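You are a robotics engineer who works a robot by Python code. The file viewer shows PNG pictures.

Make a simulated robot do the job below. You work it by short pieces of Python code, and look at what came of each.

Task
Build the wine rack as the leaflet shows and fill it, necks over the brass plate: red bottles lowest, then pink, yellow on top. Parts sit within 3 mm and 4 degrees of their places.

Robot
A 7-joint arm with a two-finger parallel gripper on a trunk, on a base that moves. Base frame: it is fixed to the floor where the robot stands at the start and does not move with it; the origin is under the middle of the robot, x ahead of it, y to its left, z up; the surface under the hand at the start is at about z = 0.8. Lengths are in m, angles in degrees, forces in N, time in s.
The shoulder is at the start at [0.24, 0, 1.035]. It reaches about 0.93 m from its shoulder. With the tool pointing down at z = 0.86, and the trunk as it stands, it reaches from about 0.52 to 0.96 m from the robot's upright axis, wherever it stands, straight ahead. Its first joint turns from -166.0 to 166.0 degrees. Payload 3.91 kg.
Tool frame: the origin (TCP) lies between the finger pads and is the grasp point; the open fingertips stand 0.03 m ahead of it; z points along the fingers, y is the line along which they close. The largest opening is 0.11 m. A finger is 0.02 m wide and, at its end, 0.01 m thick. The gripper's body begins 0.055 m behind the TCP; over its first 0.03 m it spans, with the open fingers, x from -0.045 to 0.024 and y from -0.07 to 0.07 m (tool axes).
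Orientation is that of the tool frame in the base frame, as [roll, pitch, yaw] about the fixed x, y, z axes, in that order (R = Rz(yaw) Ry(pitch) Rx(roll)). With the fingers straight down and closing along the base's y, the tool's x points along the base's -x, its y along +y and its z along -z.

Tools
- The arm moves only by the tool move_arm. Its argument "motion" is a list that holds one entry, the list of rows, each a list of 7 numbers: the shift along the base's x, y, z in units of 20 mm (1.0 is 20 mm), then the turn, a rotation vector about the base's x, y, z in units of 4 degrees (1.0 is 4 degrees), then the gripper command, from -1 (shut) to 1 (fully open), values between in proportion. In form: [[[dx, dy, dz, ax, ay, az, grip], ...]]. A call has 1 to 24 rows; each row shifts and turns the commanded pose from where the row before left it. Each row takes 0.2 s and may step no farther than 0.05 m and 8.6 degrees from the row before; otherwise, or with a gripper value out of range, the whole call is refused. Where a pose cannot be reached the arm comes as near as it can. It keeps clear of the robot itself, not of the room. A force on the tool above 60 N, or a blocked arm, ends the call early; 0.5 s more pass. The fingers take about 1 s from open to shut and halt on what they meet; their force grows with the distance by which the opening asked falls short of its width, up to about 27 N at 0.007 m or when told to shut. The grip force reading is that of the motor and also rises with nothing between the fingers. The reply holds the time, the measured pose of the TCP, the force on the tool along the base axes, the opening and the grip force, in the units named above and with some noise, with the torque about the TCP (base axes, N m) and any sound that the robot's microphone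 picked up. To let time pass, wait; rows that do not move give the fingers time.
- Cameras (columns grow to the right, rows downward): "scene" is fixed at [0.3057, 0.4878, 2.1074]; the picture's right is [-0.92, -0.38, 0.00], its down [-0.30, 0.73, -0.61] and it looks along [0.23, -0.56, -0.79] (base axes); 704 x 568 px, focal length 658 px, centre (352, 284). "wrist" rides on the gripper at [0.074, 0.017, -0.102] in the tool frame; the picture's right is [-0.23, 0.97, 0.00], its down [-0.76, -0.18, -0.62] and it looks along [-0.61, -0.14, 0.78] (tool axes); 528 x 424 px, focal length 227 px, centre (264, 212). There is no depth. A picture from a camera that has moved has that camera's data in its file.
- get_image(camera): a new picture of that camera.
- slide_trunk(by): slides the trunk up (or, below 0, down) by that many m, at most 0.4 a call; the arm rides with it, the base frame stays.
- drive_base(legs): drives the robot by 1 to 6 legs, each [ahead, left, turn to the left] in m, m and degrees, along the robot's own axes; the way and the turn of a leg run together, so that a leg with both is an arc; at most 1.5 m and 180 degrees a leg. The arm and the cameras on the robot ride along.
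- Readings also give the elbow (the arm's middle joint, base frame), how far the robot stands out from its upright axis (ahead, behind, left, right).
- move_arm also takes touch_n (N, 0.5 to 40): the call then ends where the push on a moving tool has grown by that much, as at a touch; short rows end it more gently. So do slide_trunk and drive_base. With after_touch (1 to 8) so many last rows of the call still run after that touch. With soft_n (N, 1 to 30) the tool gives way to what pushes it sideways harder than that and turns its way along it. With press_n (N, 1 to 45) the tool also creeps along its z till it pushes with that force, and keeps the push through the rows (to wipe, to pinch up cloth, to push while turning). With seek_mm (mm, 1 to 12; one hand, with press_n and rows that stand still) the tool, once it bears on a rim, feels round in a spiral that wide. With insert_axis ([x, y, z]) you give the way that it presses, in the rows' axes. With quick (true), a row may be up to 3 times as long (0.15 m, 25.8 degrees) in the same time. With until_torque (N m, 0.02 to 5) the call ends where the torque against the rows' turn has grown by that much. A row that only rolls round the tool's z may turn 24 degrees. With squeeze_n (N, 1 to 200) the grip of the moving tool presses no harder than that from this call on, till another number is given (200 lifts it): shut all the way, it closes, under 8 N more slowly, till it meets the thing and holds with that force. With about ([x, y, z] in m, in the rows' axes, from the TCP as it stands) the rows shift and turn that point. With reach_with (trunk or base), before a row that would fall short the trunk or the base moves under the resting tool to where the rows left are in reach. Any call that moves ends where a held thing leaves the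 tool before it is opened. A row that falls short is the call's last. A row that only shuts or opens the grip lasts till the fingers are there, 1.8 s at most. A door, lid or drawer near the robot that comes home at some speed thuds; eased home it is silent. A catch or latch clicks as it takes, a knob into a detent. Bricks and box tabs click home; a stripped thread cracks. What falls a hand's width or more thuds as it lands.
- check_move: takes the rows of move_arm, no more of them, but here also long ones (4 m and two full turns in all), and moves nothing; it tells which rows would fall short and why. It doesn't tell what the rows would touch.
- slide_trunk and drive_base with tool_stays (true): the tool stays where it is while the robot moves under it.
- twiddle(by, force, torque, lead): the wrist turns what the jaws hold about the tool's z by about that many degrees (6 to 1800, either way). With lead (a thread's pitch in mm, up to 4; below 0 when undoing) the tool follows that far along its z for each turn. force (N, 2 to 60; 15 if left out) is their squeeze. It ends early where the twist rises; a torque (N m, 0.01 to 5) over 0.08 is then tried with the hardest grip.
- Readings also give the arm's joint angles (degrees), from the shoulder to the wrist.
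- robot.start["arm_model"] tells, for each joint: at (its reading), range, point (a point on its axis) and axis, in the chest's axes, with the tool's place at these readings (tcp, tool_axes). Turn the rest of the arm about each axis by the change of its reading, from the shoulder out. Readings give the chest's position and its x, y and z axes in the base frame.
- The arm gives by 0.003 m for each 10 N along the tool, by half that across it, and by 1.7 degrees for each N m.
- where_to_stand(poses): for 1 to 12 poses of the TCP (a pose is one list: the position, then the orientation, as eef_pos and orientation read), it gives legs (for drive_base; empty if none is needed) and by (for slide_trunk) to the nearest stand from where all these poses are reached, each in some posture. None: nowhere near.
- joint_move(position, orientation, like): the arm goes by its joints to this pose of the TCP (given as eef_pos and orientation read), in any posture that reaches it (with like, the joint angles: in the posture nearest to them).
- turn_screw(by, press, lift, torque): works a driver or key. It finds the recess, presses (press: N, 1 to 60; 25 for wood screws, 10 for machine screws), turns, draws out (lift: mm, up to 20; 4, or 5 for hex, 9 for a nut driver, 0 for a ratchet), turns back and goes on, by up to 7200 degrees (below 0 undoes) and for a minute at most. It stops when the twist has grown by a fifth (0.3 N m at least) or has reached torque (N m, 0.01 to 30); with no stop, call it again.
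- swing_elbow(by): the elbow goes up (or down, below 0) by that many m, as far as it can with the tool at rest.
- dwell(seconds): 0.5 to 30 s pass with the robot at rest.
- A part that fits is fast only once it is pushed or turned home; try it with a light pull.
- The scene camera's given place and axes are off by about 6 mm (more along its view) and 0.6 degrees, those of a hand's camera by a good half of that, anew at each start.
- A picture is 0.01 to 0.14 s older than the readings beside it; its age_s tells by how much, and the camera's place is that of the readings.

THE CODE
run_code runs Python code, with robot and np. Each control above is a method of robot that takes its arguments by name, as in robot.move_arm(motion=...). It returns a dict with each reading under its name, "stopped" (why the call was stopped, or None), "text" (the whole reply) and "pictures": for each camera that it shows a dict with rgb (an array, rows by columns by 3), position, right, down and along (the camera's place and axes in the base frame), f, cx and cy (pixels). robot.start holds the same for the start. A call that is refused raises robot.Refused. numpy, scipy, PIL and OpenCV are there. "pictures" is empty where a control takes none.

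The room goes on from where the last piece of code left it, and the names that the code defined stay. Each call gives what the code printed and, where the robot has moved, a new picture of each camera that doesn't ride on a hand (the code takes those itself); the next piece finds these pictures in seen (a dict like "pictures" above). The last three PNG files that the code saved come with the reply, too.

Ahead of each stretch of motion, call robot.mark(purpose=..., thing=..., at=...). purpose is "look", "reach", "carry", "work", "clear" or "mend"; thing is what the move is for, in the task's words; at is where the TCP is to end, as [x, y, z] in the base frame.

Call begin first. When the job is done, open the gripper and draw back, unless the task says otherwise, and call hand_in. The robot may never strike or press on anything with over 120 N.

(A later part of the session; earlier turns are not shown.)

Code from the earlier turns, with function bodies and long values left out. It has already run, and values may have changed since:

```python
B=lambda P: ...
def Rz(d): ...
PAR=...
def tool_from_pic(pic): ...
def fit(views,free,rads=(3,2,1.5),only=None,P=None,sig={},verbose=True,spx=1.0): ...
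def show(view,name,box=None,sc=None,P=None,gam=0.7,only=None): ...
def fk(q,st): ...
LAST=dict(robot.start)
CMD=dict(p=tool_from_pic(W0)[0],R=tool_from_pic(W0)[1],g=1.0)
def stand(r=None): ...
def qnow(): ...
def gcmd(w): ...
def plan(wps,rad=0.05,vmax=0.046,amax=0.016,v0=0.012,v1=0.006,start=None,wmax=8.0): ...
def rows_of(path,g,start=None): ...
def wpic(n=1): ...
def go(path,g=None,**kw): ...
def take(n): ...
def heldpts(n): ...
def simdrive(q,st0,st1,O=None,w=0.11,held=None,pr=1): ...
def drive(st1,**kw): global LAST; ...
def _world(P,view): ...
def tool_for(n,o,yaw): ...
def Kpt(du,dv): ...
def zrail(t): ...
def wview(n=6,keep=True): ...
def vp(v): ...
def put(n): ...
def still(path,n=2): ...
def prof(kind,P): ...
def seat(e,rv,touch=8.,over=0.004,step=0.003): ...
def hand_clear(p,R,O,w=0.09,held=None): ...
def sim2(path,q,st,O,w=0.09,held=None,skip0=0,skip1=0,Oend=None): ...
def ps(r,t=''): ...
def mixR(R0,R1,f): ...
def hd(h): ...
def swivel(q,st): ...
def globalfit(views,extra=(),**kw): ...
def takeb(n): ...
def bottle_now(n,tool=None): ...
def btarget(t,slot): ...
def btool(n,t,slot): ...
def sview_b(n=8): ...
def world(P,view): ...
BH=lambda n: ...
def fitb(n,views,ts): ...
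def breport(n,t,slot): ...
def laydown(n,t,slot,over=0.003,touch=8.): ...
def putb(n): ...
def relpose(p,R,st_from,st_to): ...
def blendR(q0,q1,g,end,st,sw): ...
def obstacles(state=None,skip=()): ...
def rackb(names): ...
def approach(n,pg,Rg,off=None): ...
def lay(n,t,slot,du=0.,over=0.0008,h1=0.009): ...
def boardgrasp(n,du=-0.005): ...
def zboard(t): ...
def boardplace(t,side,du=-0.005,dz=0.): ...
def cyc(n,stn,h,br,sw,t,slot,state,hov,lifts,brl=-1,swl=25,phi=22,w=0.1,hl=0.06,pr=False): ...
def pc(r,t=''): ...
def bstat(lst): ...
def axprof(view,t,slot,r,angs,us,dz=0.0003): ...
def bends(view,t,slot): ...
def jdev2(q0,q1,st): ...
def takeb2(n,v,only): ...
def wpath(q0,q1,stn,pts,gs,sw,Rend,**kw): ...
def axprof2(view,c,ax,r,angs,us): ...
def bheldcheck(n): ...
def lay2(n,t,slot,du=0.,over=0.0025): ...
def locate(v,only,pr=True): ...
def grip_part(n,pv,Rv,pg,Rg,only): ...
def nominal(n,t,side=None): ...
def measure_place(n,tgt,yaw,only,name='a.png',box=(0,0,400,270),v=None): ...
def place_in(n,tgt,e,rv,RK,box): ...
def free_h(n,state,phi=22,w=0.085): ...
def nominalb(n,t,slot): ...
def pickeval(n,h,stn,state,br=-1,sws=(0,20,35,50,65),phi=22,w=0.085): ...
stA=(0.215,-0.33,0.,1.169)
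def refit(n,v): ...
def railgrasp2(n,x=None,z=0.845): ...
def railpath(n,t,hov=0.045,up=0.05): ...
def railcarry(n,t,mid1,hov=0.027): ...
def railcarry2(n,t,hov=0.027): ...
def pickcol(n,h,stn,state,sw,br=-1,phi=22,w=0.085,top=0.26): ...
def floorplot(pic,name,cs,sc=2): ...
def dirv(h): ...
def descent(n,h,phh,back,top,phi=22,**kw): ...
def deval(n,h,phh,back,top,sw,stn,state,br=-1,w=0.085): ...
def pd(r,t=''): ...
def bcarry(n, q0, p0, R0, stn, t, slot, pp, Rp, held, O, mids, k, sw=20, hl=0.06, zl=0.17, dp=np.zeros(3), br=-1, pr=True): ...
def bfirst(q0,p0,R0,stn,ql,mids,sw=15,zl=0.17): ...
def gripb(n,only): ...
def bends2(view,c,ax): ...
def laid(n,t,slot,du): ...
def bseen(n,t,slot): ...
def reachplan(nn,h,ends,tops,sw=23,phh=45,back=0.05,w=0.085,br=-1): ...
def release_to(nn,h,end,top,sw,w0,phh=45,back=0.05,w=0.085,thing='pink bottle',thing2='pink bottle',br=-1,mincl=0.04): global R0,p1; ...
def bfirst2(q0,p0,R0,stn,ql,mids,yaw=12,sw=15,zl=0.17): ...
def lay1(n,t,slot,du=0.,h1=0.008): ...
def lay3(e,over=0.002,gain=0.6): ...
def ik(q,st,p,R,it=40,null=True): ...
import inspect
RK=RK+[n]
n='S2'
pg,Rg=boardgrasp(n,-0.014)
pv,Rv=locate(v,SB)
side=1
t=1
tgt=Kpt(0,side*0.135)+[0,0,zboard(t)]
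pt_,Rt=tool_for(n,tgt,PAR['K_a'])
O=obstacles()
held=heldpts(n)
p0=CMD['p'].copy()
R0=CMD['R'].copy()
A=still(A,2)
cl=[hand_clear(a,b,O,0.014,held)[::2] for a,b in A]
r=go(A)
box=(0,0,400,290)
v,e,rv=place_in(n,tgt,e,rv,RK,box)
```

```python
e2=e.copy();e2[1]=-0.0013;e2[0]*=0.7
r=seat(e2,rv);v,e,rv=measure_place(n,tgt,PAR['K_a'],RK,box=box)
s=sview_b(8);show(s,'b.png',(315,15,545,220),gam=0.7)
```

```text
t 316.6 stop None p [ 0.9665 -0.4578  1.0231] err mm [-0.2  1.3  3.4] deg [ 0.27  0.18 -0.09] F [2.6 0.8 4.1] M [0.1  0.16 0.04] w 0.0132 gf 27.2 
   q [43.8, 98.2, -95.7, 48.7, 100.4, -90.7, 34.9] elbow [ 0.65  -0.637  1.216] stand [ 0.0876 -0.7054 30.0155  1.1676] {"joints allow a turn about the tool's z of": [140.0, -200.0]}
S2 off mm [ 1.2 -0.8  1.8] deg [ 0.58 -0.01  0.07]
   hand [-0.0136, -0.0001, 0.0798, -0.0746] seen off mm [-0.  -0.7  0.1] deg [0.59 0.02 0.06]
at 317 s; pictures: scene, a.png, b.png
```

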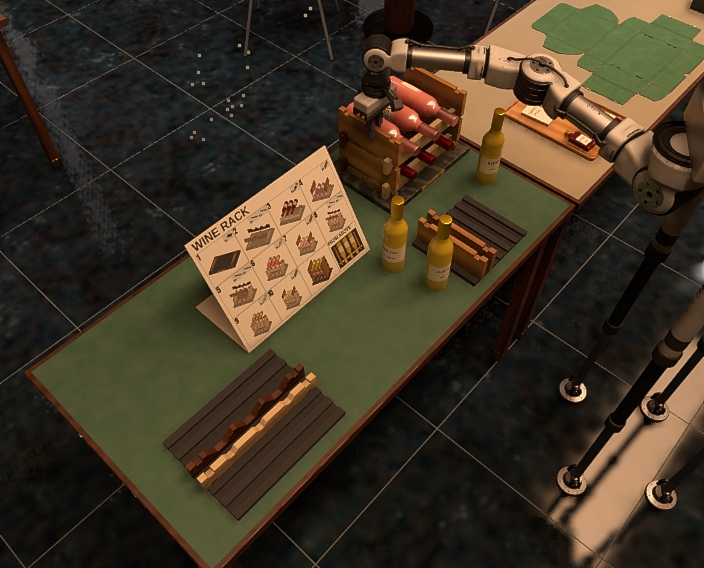

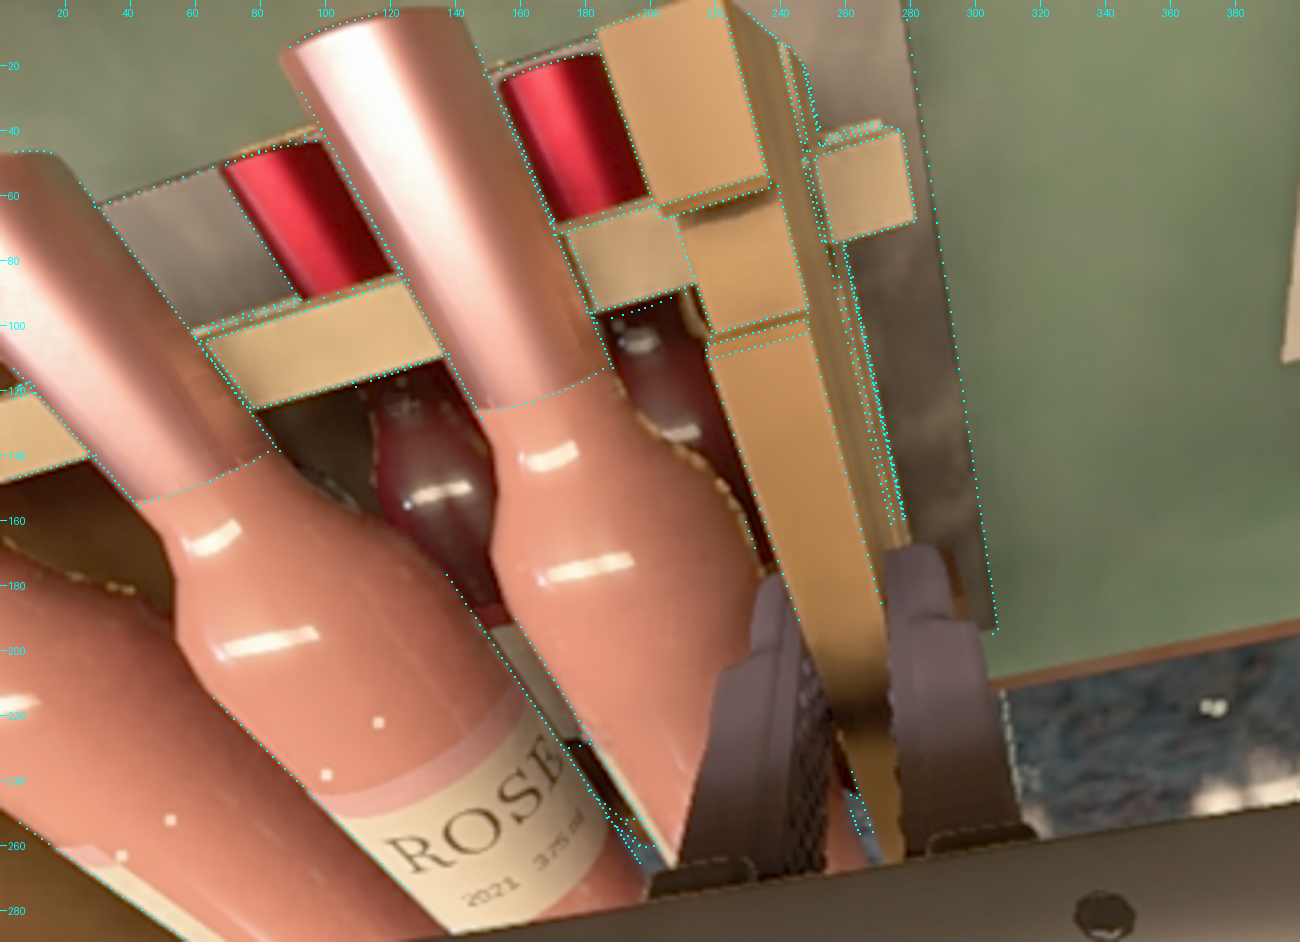

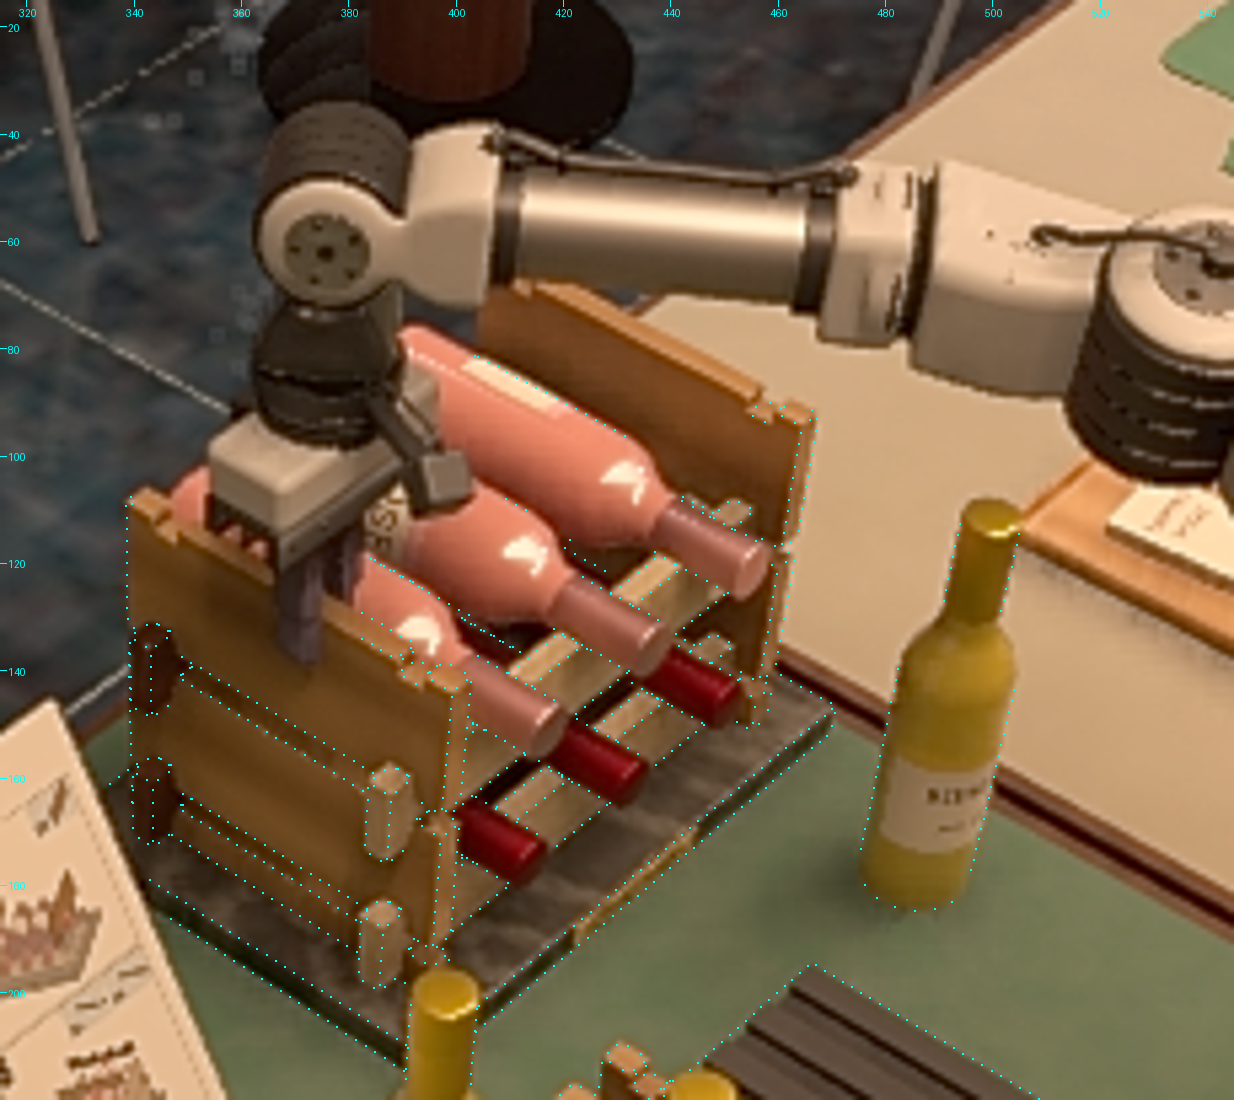

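```python
put(n);nominal(n,t,side);RK=RK+[n]
print({k:round(PAR[k],4) for k in PAR if k[:2] in('D2','L2') or k[:3] in ('hD1','hL1','hD0','hL0')})
p1=CMD['p'].copy();R0=CMD['R'].copy();O=obstacles();st=stand()
n='D2';pg,Rg=railgrasp2(n,0.022,0.8458);print(pg)
for end,yaw in (([-0.05,0.04,0.12],20),([-0.10,0.08,0.125],40),([-0.14,0.12,0.13],60)):
    Rl=Rz(yaw)@R0
    lift=plan([(p1+[0,0,0.07],R0),(p1+end,Rl)],rad=0.035,v0=0.008,v1=0.012)
    r=sim2(lift,qnow(),st,O,0.026,skip0=2);ps(r,'lift')
    simdrive(r['q'],st,stA,O,0.026)
    pa,Ra=fk(r['q'],stA)[:2]
    way=plan([(np.array([0.80,-0.05,1.13]),mixR(Ra,Rg,0.8)),(pg+[0,0,0.17],Rg),(pg+[0,0,0.05],Rg)],start=(pa,Ra),rad=[0.1,0.08],v0=0.012,v1=0.005)
    r2=sim2(way,r['q'],stA,O,0.026);ps(r2,'way');print(swivel(r2['q'],stA))
```

```text
{'D2_u': 0.6934, 'D2_v': 0.2527, 'D2_a': -0.29, 'L2_u': 0.6575, 'L2_v': 0.2529, 'L2_a': -0.24, 'hD0_x': -0.0363, 'hD0_y': -0.0001, 'hD0_z': 0.0435, 'hD0_rx': 0.0, 'hD0_ry': 0.0, 'hD0_rz': -0.044, 'hL0_x': -0.042, 'hL0_y': -0.0, 'hL0_z': 0.0472, 'hL0_rx': -0.037, 'hL0_ry': -0.0172, 'hL0_rz': -0.0077, 'hD1_x': -0.0156, 'hD1_y': -0.0001, 'hD1_z': 0.033, 'hD1_rx': 0.0, 'hD1_ry': 0.0, 'hD1_rz': 0.1484, 'hL1_x': -0.0271, 'hL1_y': -0.0001, 'hL1_z': 0.044, 'hL1_rx': 0.0, 'hL1_ry': 0.0, 'hL1_rz': -0.0059}
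[0.6933 0.2307 0.8458]
lift {'q': [45.0, 107.0, -90.0, 57.0, 105.0, -99.0, 24.0], 'worst': (0.054, 'fing', 'S2', 2), 'self': (0.105, 'upper', 'self', 5), 'err': np.float64(0.0), 'dq': 4, 'n': 7, 'lim': 16}
drive [  0.223   0.333 -30.015] worst (0.097, 'fing', 'S2', np.float64(0.17)) max u 0.215 tcp [ 1.0761 -0.4969  1.1411]
way {'q': [-30.0, 91.0, -102.0, 75.0, 94.0, -79.0, 15.0], 'worst': (0.022, 'fing', 'D2', 23), 'self': (0.096, 'upper', 'self', 3), 'err': np.float64(0.0), 'dq': 9, 'n': 24, 'lim': 15}
10.462850730189485
lift {'q': [46.0, 108.0, -87.0, 69.0, 106.0, -99.0, 15.0], 'worst': (0.048, 'fing', 'S2', 2), 'self': (0.102, 'upper', 'self', 7), 'err': np.float64(0.0), 'dq': 6, 'n': 10, 'lim': 16}
drive [  0.223   0.333 -30.015] worst (0.1, 'fing', 'leaf', np.float64(0.46)) max u 0.215 tcp [ 1.0528 -0.4372  1.1461]
way {'q': [-30.0, 92.0, -102.0, 75.0, 95.0, -78.0, 15.0], 'worst': (0.022, 'fing', 'D2', 22), 'self': (0.098, 'upper', 'self', 2), 'err': np.float64(0.0), 'dq': 7, 'n': 23, 'lim': 15}
10.853458545643335
lift {'q': [45.0, 108.0, -84.0, 75.0, 107.0, -100.0, 3.0], 'worst': (0.051, 'fing', 'S2', 2), 'self': (0.103, 'upper', 'self', 8), 'err': np.float64(0.0), 'dq': 6, 'n': 12, 'lim': 15}
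drive [  0.223   0.333 -30.015] worst (0.075, 'fing', 'leaf', np.float64(0.67)) max u 0.215 tcp [ 1.0382 -0.3826  1.1511]
way {'q': [-30.0, 92.0, -103.0, 75.0, 95.0, -78.0, 15.0], 'worst': (0.022, 'fing', 'D2', 21), 'self': (0.102, 'upper', 'self', 1), 'err': np.float64(0.0), 'dq': 7, 'n': 22, 'lim': 15}
11.271814781446528
at 317 s; pictures: none, as the robot has not moved
```

```python
print(np.round(prof('D',PAR),4).tolist());print(np.round(prof('L',PAR),4).tolist())
print({k:round(PAR[k],4) for k in PAR if k[0] in 'zH' or 'hold' in k})
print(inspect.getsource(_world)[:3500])
```

```text
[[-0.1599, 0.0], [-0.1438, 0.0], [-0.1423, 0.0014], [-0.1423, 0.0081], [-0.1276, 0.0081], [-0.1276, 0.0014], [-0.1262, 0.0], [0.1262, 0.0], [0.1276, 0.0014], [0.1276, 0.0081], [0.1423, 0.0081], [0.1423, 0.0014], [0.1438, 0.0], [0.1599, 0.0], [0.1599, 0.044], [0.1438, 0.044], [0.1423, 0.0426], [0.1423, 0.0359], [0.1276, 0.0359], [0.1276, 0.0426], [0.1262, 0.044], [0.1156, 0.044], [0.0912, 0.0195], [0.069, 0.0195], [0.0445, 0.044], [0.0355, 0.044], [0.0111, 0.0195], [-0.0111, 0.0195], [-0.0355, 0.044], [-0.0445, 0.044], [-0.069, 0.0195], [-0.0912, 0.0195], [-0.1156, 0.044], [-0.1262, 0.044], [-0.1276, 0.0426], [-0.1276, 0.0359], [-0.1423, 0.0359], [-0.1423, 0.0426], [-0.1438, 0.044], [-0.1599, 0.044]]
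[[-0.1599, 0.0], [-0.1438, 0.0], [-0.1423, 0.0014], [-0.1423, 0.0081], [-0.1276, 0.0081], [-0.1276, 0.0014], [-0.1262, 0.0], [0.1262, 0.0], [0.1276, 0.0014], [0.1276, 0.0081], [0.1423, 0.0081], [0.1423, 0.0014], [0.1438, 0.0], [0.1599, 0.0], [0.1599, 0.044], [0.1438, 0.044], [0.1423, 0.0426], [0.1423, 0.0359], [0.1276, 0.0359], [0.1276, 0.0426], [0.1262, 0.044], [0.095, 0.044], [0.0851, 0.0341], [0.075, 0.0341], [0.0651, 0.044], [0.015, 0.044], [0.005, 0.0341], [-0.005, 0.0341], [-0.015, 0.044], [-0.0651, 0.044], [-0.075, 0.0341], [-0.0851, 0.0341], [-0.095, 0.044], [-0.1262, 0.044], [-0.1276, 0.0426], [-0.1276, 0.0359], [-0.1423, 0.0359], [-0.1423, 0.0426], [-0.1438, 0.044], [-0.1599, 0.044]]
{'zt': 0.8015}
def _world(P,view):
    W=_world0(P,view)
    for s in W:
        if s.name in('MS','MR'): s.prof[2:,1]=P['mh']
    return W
at 317 s; pictures: none, as the robot has not moved
```

```python
n='D2';pg,Rg=railgrasp2(n,0.034,0.846)
lift=plan([(p1+[0,0,0.07],R0),(p1+[-0.10,0.08,0.125],Rz(40)@R0)],rad=0.035,v0=0.008,v1=0.012)
robot.mark(purpose='clear',thing='side board',at=B(p1+[0,0,0.06]).tolist())
r=go([(p1,R0)],gcmd(0.026));assert LAST['gripper_width']>0.023
robot.mark(purpose='reach',thing='dark rail',at=B(pg).tolist())
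r=go(lift)
w_=simdrive(qnow(),stand(),stA,O,0.026);assert w_[0]>0.06
r=drive(stA)
s=sview_b(12);show(s,'b.png',(315,15,545,220),gam=0.7)
Rg_=Rg;pa,Ra=CMD['p'],CMD['R']
way=plan([(np.array([0.80,-0.05,1.13]),mixR(Ra,Rg,0.8)),(pg+[0,0,0.17],Rg),(pg+[0,0,0.05],Rg)],rad=[0.1,0.08],v0=0.012,v1=0.005)
r2=sim2(way,qnow(),stand(),O,0.026);ps(r2,'way');print([hand_clear(a,b,O,0.026)[::2] for a,b in way])
```

```text
t 318.2 stop None p [ 0.9665 -0.4578  1.0231] err mm [-0.2  1.3  3.3] deg [ 0.32  0.31 -0.09] F [-1.1  0.6 -1. ] M [-0.01  0.04 -0.01] w 0.0261 gf 0.0 
   q [43.8, 98.1, -95.7, 48.5, 100.4, -90.8, 34.8] elbow [ 0.65  -0.635  1.215] stand [ 0.0878 -0.7055 30.0155  1.1675] {'mean force': [0.48, 0.12, 0.13], "joints allow a turn about the tool's z of": [140.0, -200.0]}
t 320.7 stop None p [ 0.866  -0.3773  1.1431] err mm [-0.7  1.8 -1.7] deg [-0.17 -0.11 -0.08] F [-0.  -0.5 -0.4] M [0.01 0.01 0.01] w 0.0261 gf 0.2 
   q [46.2, 107.6, -86.0, 68.7, 105.3, -99.7, 14.8] elbow [ 0.635 -0.646  1.28 ] stand [ 0.0879 -0.7055 30.0155  1.1673] {"joints allow a turn about the tool's z of": [160.0, -180.0]}
drive [  0.223   0.334 -30.015] worst (0.1, 'fing', 'leaf', np.float64(0.42)) max u 0.215 tcp [ 1.0533 -0.4369  1.1461]
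t 324.2 stop None p [ 1.0531 -0.4176  1.1432] err mm [0. 0. 0.] deg [0. 0. 0.] F [0.3 0.  0. ] M [-0.03 -0.01  0.01] w 0.0261 gf 0.0 
   q [46.2, 107.6, -86.1, 68.7, 105.3, -99.6, 14.8] elbow [ 0.717 -0.536  1.278] stand [ 0.2137 -0.3241  0.8368  1.1658] {}
way {'q': [-26.0, 92.0, -102.0, 81.0, 94.0, -78.0, 17.0], 'worst': (0.022, 'fing', 'D2', 21), 'self': (0.099, 'upper', 'self', 2), 'err': np.float64(0.0), 'dq': 7, 'n': 22, 'lim': 15}
[(0.103, 'S2'), (0.097, 'leaf'), (0.065, 'leaf'), (0.048, 'leaf'), (0.047, 'leaf'), (0.056, 'leaf'), (0.072, 'leaf'), (0.092, 'leaf'), (0.114, 'leaf'), (0.132, 'leaf'), (0.146, 'leaf'), (0.153, 'leaf'), (0.159, 'leaf'), (0.166, 'leaf'), (0.172, 'leaf'), (0.169, 'D2'), (0.144, 'D2'), (0.107, 'D2'), (0.073, 'L2'), (0.046, 'D2'), (0.029, 'D2'), (0.022, 'D2')]
at 324 s; pictures: scene, b.png
```

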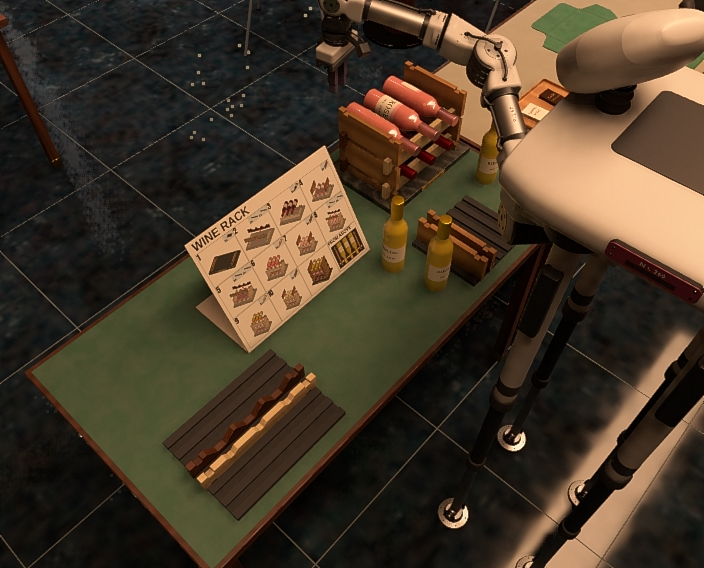

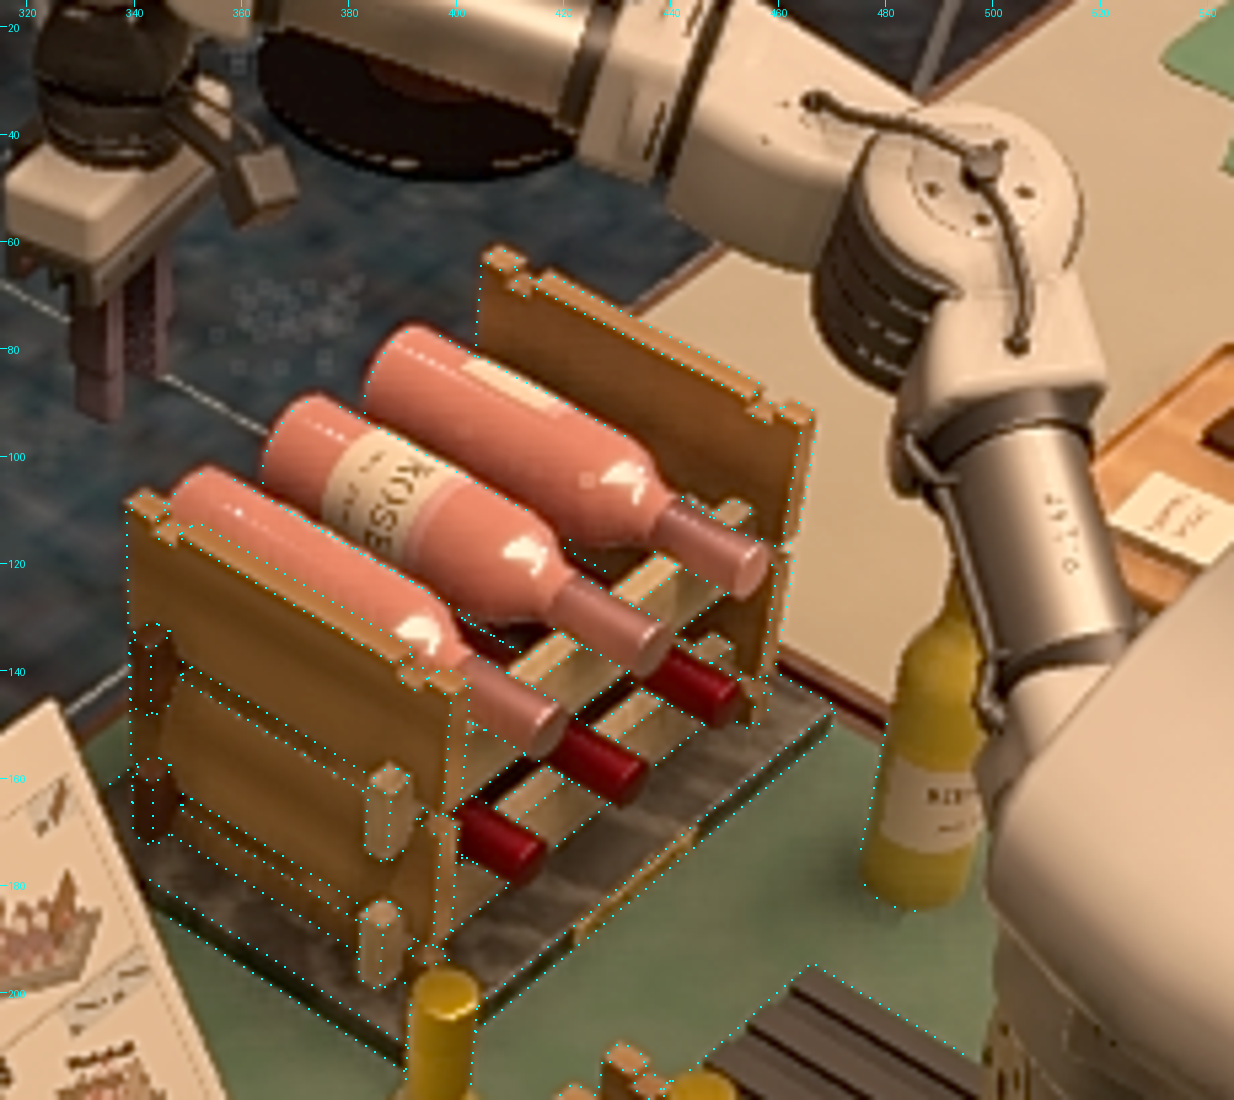

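```python
way=plan([(np.array([0.81,-0.12,1.145]),mixR(Ra,Rg,0.75)),(pg+[0,0,0.17],Rg),(pg+[0,0,0.048],Rg)],rad=[0.1,0.08],v0=0.012,v1=0.005)
way=still(way,min(2,24-len(way)))
r2=sim2(way,qnow(),stand(),O,0.026);ps(r2,'way');cl=[hand_clear(a,b,O,0.026)[::2] for a,b in way];print(cl)
assert min(c[0] for c in cl[:-5])>0.05
r=go(way,gcmd(0.0225))
v=wview(8);pv,Rv=locate(v,['D2','L2','MR']);show(v,'a.png',gam=0.6);print((CMD['p']-pv)*1e3)
```

```text
way {'q': [-26.0, 92.0, -103.0, 81.0, 94.0, -78.0, 17.0], 'worst': (0.02, 'fing', 'D2', 21), 'self': (0.096, 'upper', 'self', 3), 'err': np.float64(0.0), 'dq': 8, 'n': 24, 'lim': 15}
[(0.103, 'S2'), (0.098, 'leaf'), (0.067, 'leaf'), (0.054, 'leaf'), (0.056, 'leaf'), (0.071, 'leaf'), (0.093, 'leaf'), (0.116, 'leaf'), (0.136, 'leaf'), (0.15, 'leaf'), (0.156, 'leaf'), (0.158, 'leaf'), (0.163, 'leaf'), (0.168, 'leaf'), (0.174, 'leaf'), (0.167, 'D2'), (0.143, 'D2'), (0.107, 'D2'), (0.071, 'D2'), (0.045, 'L2'), (0.028, 'D2'), (0.02, 'D2'), (0.02, 'D2'), (0.02, 'D2')]
t 329.0 stop None p [0.6933 0.2189 0.8931] err mm [ 0.1  0.2 -0.9] deg [ 0.15  0.09 -0.19] F [-0.2 -0.6  0.4] M [-0.    0.01  0.01] w 0.0225 gf 0.1 
   q [-25.2, 91.9, -102.7, 81.1, 94.1, -77.5, 17.0] elbow [ 0.759 -0.129  1.172] stand [ 0.2134 -0.3227  0.8313  1.1691] {'mean force': [0.66, 0.03, -0.41], "joints allow a turn about the tool's z of": [170.0, -180.0]}
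view off [-0.13, -1.09, 1.0, 0.02, 0.03, 0.02]
[ 0.1157  0.8234 -0.1012]
at 329 s; pictures: scene, a.png
```

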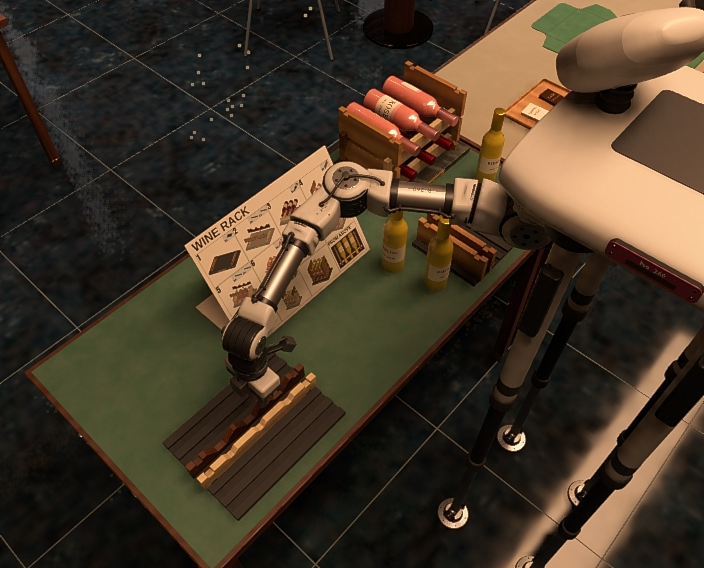

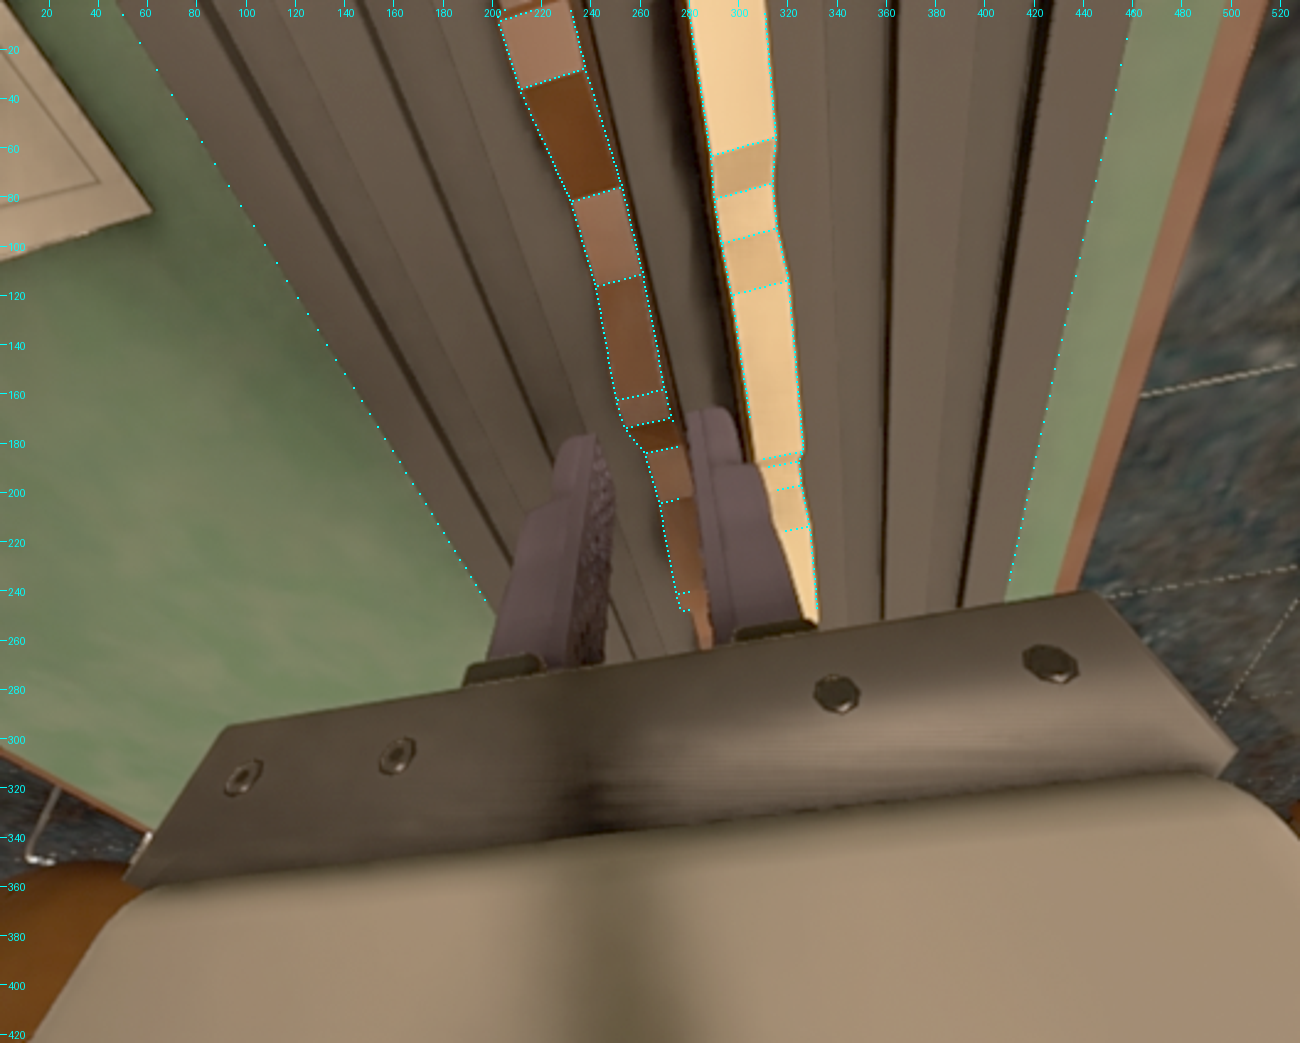

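```python
pg,Rg=railgrasp2(n,0.034,0.847)
dp=CMD['p']-pv;dR=CMD['R']@Rv.T
path=plan([(pg+dp+[0,0,0.03],dR@Rg),(pg+dp,dR@Rg)],rad=0.012,vmax=0.014,v0=0.006,v1=0.003)
r=go(still(path,1));p,R=tool_from_pic(wpic());print('off grasp',((p-pg)*1e3).round(1))
assert r['stopped'] is None and np.linalg.norm(r['contact_force'])<4
r=go([(CMD['p'],CMD['R'])],-1);take(n)
v=wview(8);v['rs']=1.5;h='h'+n
fit([v],[h+'_x',h+'_y',h+'_z',h+'_rz']+vp(v),only=['L2','MR',n],rads=(2.5,1.5,1),sig={h+'_rz':0.1,h+'_z':0.001,h+'_x':0.002,h+'_y':0.0004},verbose=False)
print([round(PAR[h+k],4) for k in('_x','_y','_z','_rz')]);refit(n,v);show(v,'a.png',(100,0,460,290),gam=0.6)
```

```text
t 330.4 stop None p [0.693  0.2188 0.8462] err mm [-0.3 -0.7 -0.7] deg [-0.02 -0.07  0.1 ] F [-0.3 -0.4 -0.2] M [ 0.01  0.03 -0.02] w 0.0225 gf 0.1 
   q [-26.7, 87.9, -105.3, 78.6, 90.9, -74.8, 16.2] elbow [ 0.755 -0.123  1.147] stand [ 0.2133 -0.3247  0.8313  1.1706] {"joints allow a turn about the tool's z of": [170.0, -180.0]}
off grasp [-0.2  0.1 -0.8]
t 330.9 stop None p [0.693  0.2188 0.8461] err mm [-0.3 -0.7 -0.8] deg [-0.01 -0.06  0.1 ] F [-0.   0.7  0.4] M [-0.07  0.03 -0.01] w 0.0139 gf 26.7 
   q [-26.7, 87.9, -105.3, 78.6, 90.9, -74.8, 16.3] elbow [ 0.755 -0.123  1.147] stand [ 0.2133 -0.3246  0.8259  1.1706] {'mean force': [0.23, -0.38, 0.37], "joints allow a turn about the tool's z of": [170.0, -180.0]}
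in hand [-0.034  -0.0002  0.04  ]
[-0.0337, 0.0002, 0.0415, 0.0784]
   hand [-0.0337, 0.0001, 0.0418, 0.1336]
at 331 s; pictures: scene, a.png
```

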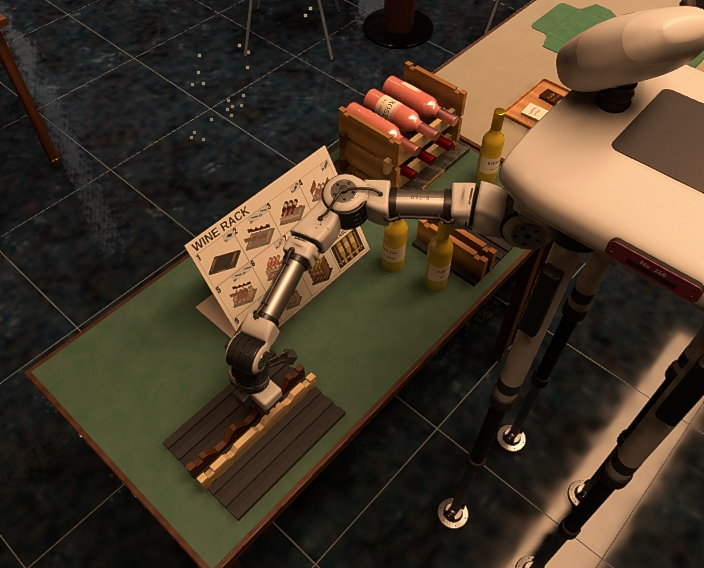

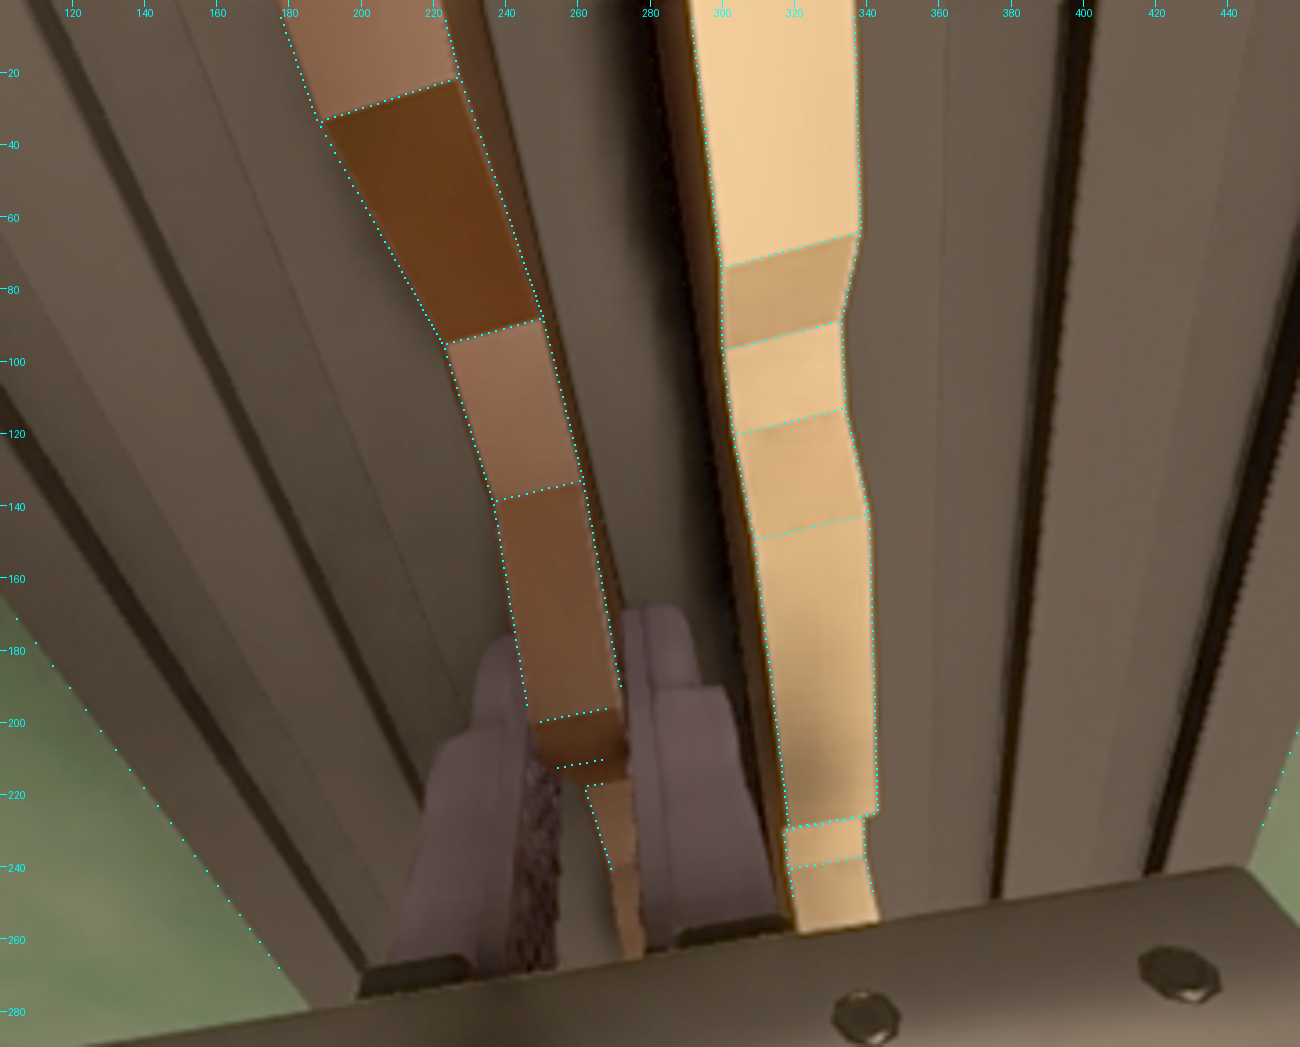

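```python
def railcarry3(n,t,hov=0.027):
    tgt=Kpt(0.0775 if n[0]=='D' else -0.0775,0)+[0,0,zrail(t)];pt_,Rt=tool_for(n,tgt,PAR['K_a']);O=obstacles();held=heldpts(n)
    p0=CMD['p'].copy();zc=pt_[2]+0.082
    A=[(p0+[0,0,z],CMD['R']) for z in(0.003,0.01,0.021)]
    mid=np.array([0.80 if n[0]=='D' else 0.77,-0.13,zc])
    A+=plan([(p0+[0,0,0.11],CMD['R']),(np.array([0.5*(p0[0]+mid[0]),0.06,zc-0.025]),Rt),(mid,Rt)],start=A[-1],rad=[0.06,0.08],v0=0.024,v1=0.02,vmax=0.044,amax=0.01)
    c=[(np.array([0.91,-0.49,zc]),Rt)] if n[0]=='D' else []
    Bp=plan(c+[(pt_+[0,0,0.08],Rt),(pt_+[0,0,hov],Rt)],start=A[-1],rad=[0.1,0.04][-1-len(c):],v0=0.008,v1=0.003,vmax=0.044,amax=0.012);Bp=still(Bp,2)
    r1=sim2(A+Bp,qnow(),stand(),O,0.014,held,skip0=6,skip1=6);ps(r1,f'{len(A)} {len(Bp)}');print([hand_clear(a,b,O,0.014,held)[::2] for a,b in A+Bp])
    return tgt,pt_,A,Bp,r1
t=2
tgt,pt_,A,Bp,r1=railcarry3(n,t);print(r1['Q'][::3].round(0))
tt=robot.check_move(motion=[rows_of((A+Bp)[1::2],-1)])['text'];print(tt)
```

```text
18 21 {'q': [52.0, 95.0, -80.0, 50.0, 87.0, -101.0, -92.0], 'worst': (0.047, 'held', 'leaf', 28), 'self': (0.086, 'upper', 'self', 26), 'err': np.float64(0.0), 'dq': 11, 'n': 39, 'lim': 8}
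[(0.005, 'table'), (0.011, 'L2'), (0.014, 'L2'), (0.017, 'L2'), (0.03, 'L2'), (0.059, 'L2'), (0.095, 'L2'), (0.126, 'L2'), (0.156, 'L2'), (0.179, 'leaf'), (0.18, 'leaf'), (0.165, 'Y2'), (0.13, 'Y2'), (0.102, 'Y2'), (0.082, 'Y2'), (0.07, 'Y2'), (0.065, 'Y2'), (0.063, 'Y2'), (0.062, 'Y2'), (0.063, 'Y2'), (0.069, 'Y2'), (0.078, 'Y2'), (0.088, 'Y2'), (0.07, 'S2'), (0.066, 'S2'), (0.065, 'S2'), (0.065, 'S2'), (0.063, 'leaf'), (0.047, 'leaf'), (0.052, 'leaf'), (0.064, 'S2'), (0.064, 'S3'), (0.061, 'S3'), (0.045, 'S3'), (0.027, 'S3'), (0.015, 'S2'), (0.01, 'S2'), (0.01, 'S2'), (0.01, 'S2')]
[[ -27.   88. -105.   78.   91.  -75.   16.]
 [ -26.   91. -103.   80.   93.  -77.   17.]
 [ -20.   99.  -97.   87.   99.  -84.   17.]
 [  -4.  106.  -89.  101.  106.  -89.   15.]
 [  16.  108.  -80.  112.  111.  -92.    9.]
 [  30.  107.  -75.  118.  112.  -95.    2.]
 [  36.  106.  -73.  119.  112.  -96.   -3.]
 [  49.  102.  -71.  120.  110. -100.  -14.]
 [  63.   98.  -70.  116.  106. -104.  -33.]
 [  69.   96.  -71.  103.  100. -107.  -53.]
 [  63.   97.  -75.   77.   94. -106.  -74.]
 [  52.   98.  -79.   49.   89. -103.  -92.]
 [  52.   95.  -80.   50.   87. -101.  -92.]]
every row is in reach
at 331 s; pictures: scene
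```

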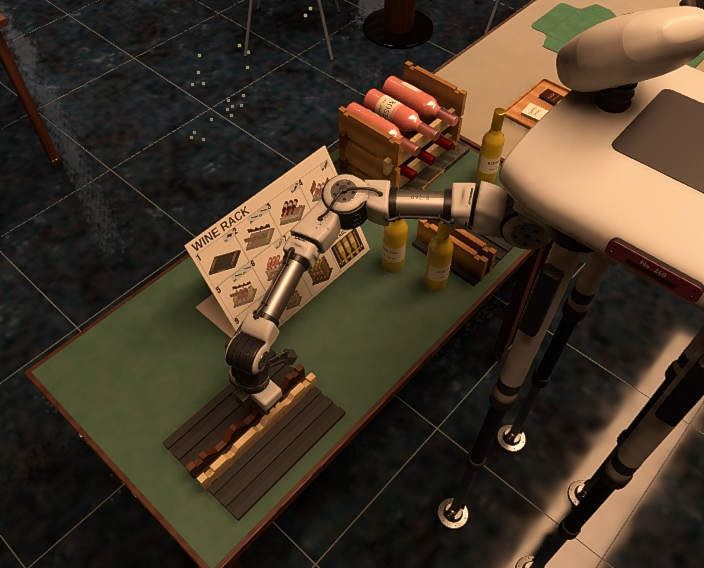

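```python
robot.mark(purpose='carry',thing='dark rail',at=B(pt_).tolist())
r=go(A);assert r['stopped'] is None and 0.012<LAST['gripper_width']<0.015
v=wview(4);refit(n,v)
r1=sim2(Bp,qnow(),stand(),obstacles(),0.014,heldpts(n),skip1=6);ps(r1);assert r1['worst'][0]>0.035
r=go(Bp);assert r['stopped'] is None
box=(60,0,460,290)
v,e,rv=measure_place(n,tgt,PAR['K_a'],RK,box=box)
```

```text
t 335.1 stop None p [ 0.8004 -0.1287  1.1242] err mm [ 0.4  1.3 -0.7] deg [-0.25 -0.12  0.23] F [ 0.8 -0.1 -1.7] M [-0.05  0.01  0.01] w 0.0138 gf 26.9 
   q [35.0, 106.6, -73.3, 118.4, 112.6, -96.3, -2.2] elbow [ 0.753 -0.481  1.278] stand [ 0.2134 -0.3235  0.8313  1.1637] {"joints allow a turn about the tool's z of": [180.0, -170.0]}
   hand [-0.0337, -0.0001, 0.0419, 0.182]
 {'q': [52.0, 96.0, -80.0, 49.0, 87.0, -101.0, -92.0], 'worst': (0.047, 'held', 'leaf', 10), 'self': (0.085, 'upper', 'self', 9), 'err': np.float64(0.0), 'dq': 11, 'n': 21, 'lim': 7}
t 339.4 stop None p [ 1.0549 -0.6243  1.0679] err mm [-0.9  1.2 -1.9] deg [0.14 0.16 0.26] F [ 0.2 -0.3 -1.4] M [-0.03  0.02 -0.04] w 0.0138 gf 27.0 
   q [52.3, 97.8, -85.6, 48.4, 93.1, -98.7, -92.5] elbow [ 0.7   -0.577  1.221] stand [ 0.2126 -0.3242  0.8313  1.1672] {'mean force': [0.09, -0.07, -1.16], "joints allow a turn about the tool's z of": [260.0, -80.0]}
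D2 off mm [-1.   1.4 25. ] deg [0.14 0.16 0.22]
   hand [-0.0338, -0.0001, 0.0419, 0.1772] seen off mm [-1.1 -0.5 24.7] deg [0.12 0.15 0.23]
at 339 s; pictures: scene, a.png
```

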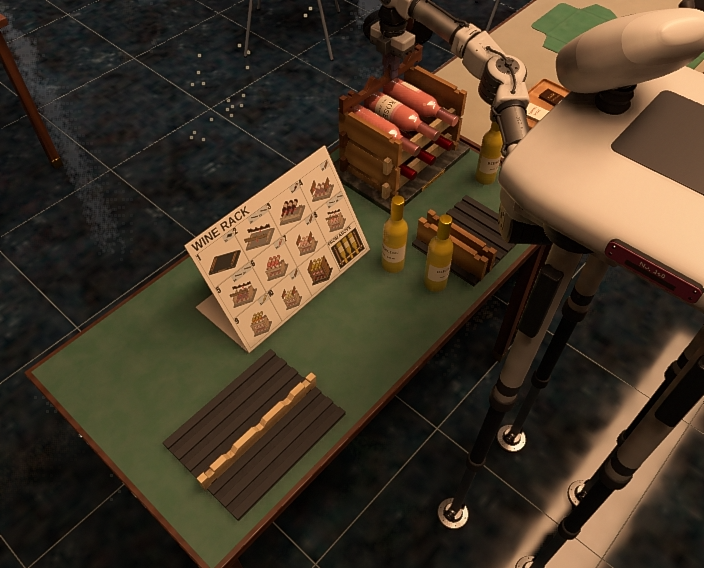

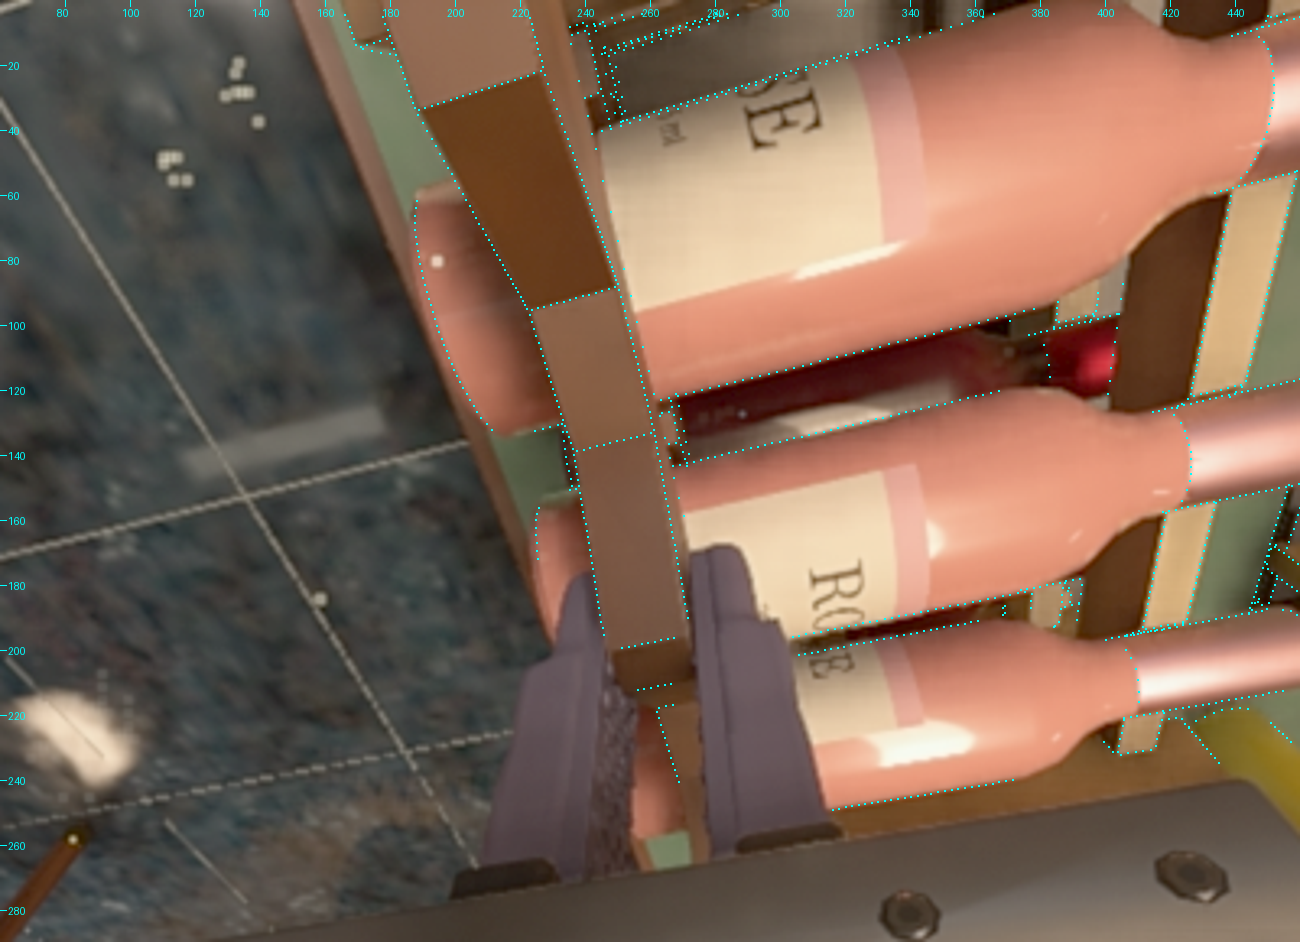

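```python
e[:2]*=0.8
v,e,rv=place_in(n,tgt,e,rv,RK,box)
```

```text
t 340.5 stop None p [ 1.0552 -0.6243  1.0642] err mm [-1.5  1.  -0.5] deg [-0.07  0.13 -0.02] F [-0.7  0.4 -0.4] M [ 0.    0.02 -0.07] w 0.0138 gf 26.6 
   q [52.6, 97.4, -85.6, 49.3, 92.7, -98.2, -91.6] elbow [ 0.699 -0.578  1.216] stand [ 0.2126 -0.3242  0.8259  1.1672] {"joints allow a turn about the tool's z of": [260.0, -80.0]}
D2 off mm [-0.2  1.1 21.1] deg [-0.2  -0.03 -0.28]
   hand [-0.0338, -0.0001, 0.0419, 0.1718] seen off mm [-0.4  0.3 20.2] deg [-0.21 -0.05 -0.23]
t 342.8 stop None p [ 1.057  -0.6261  1.0444] err mm [-0.  -0.3  2.7] deg [-0.29 -0.08 -0.15] F [ 0.2 -0.2  4.2] M [-0.02  0.   -0.03] w 0.0138 gf 26.7 
   q [52.8, 95.6, -85.8, 50.0, 91.4, -96.8, -91.4] elbow [ 0.7   -0.582  1.204] stand [ 0.2122 -0.3241  0.8259  1.1673] {"joints allow a turn about the tool's z of": [260.0, -80.0]}
D2 off mm [ 1.6 -0.7  1.4] deg [-0.22 -0.2  -0.12]
   hand [-0.0338, -0.0002, 0.0417, 0.1342] seen off mm [0.9 0.1 0.3] deg [-0.23 -0.21 -0.08]
at 343 s; pictures: scene, a.png, b.png
```

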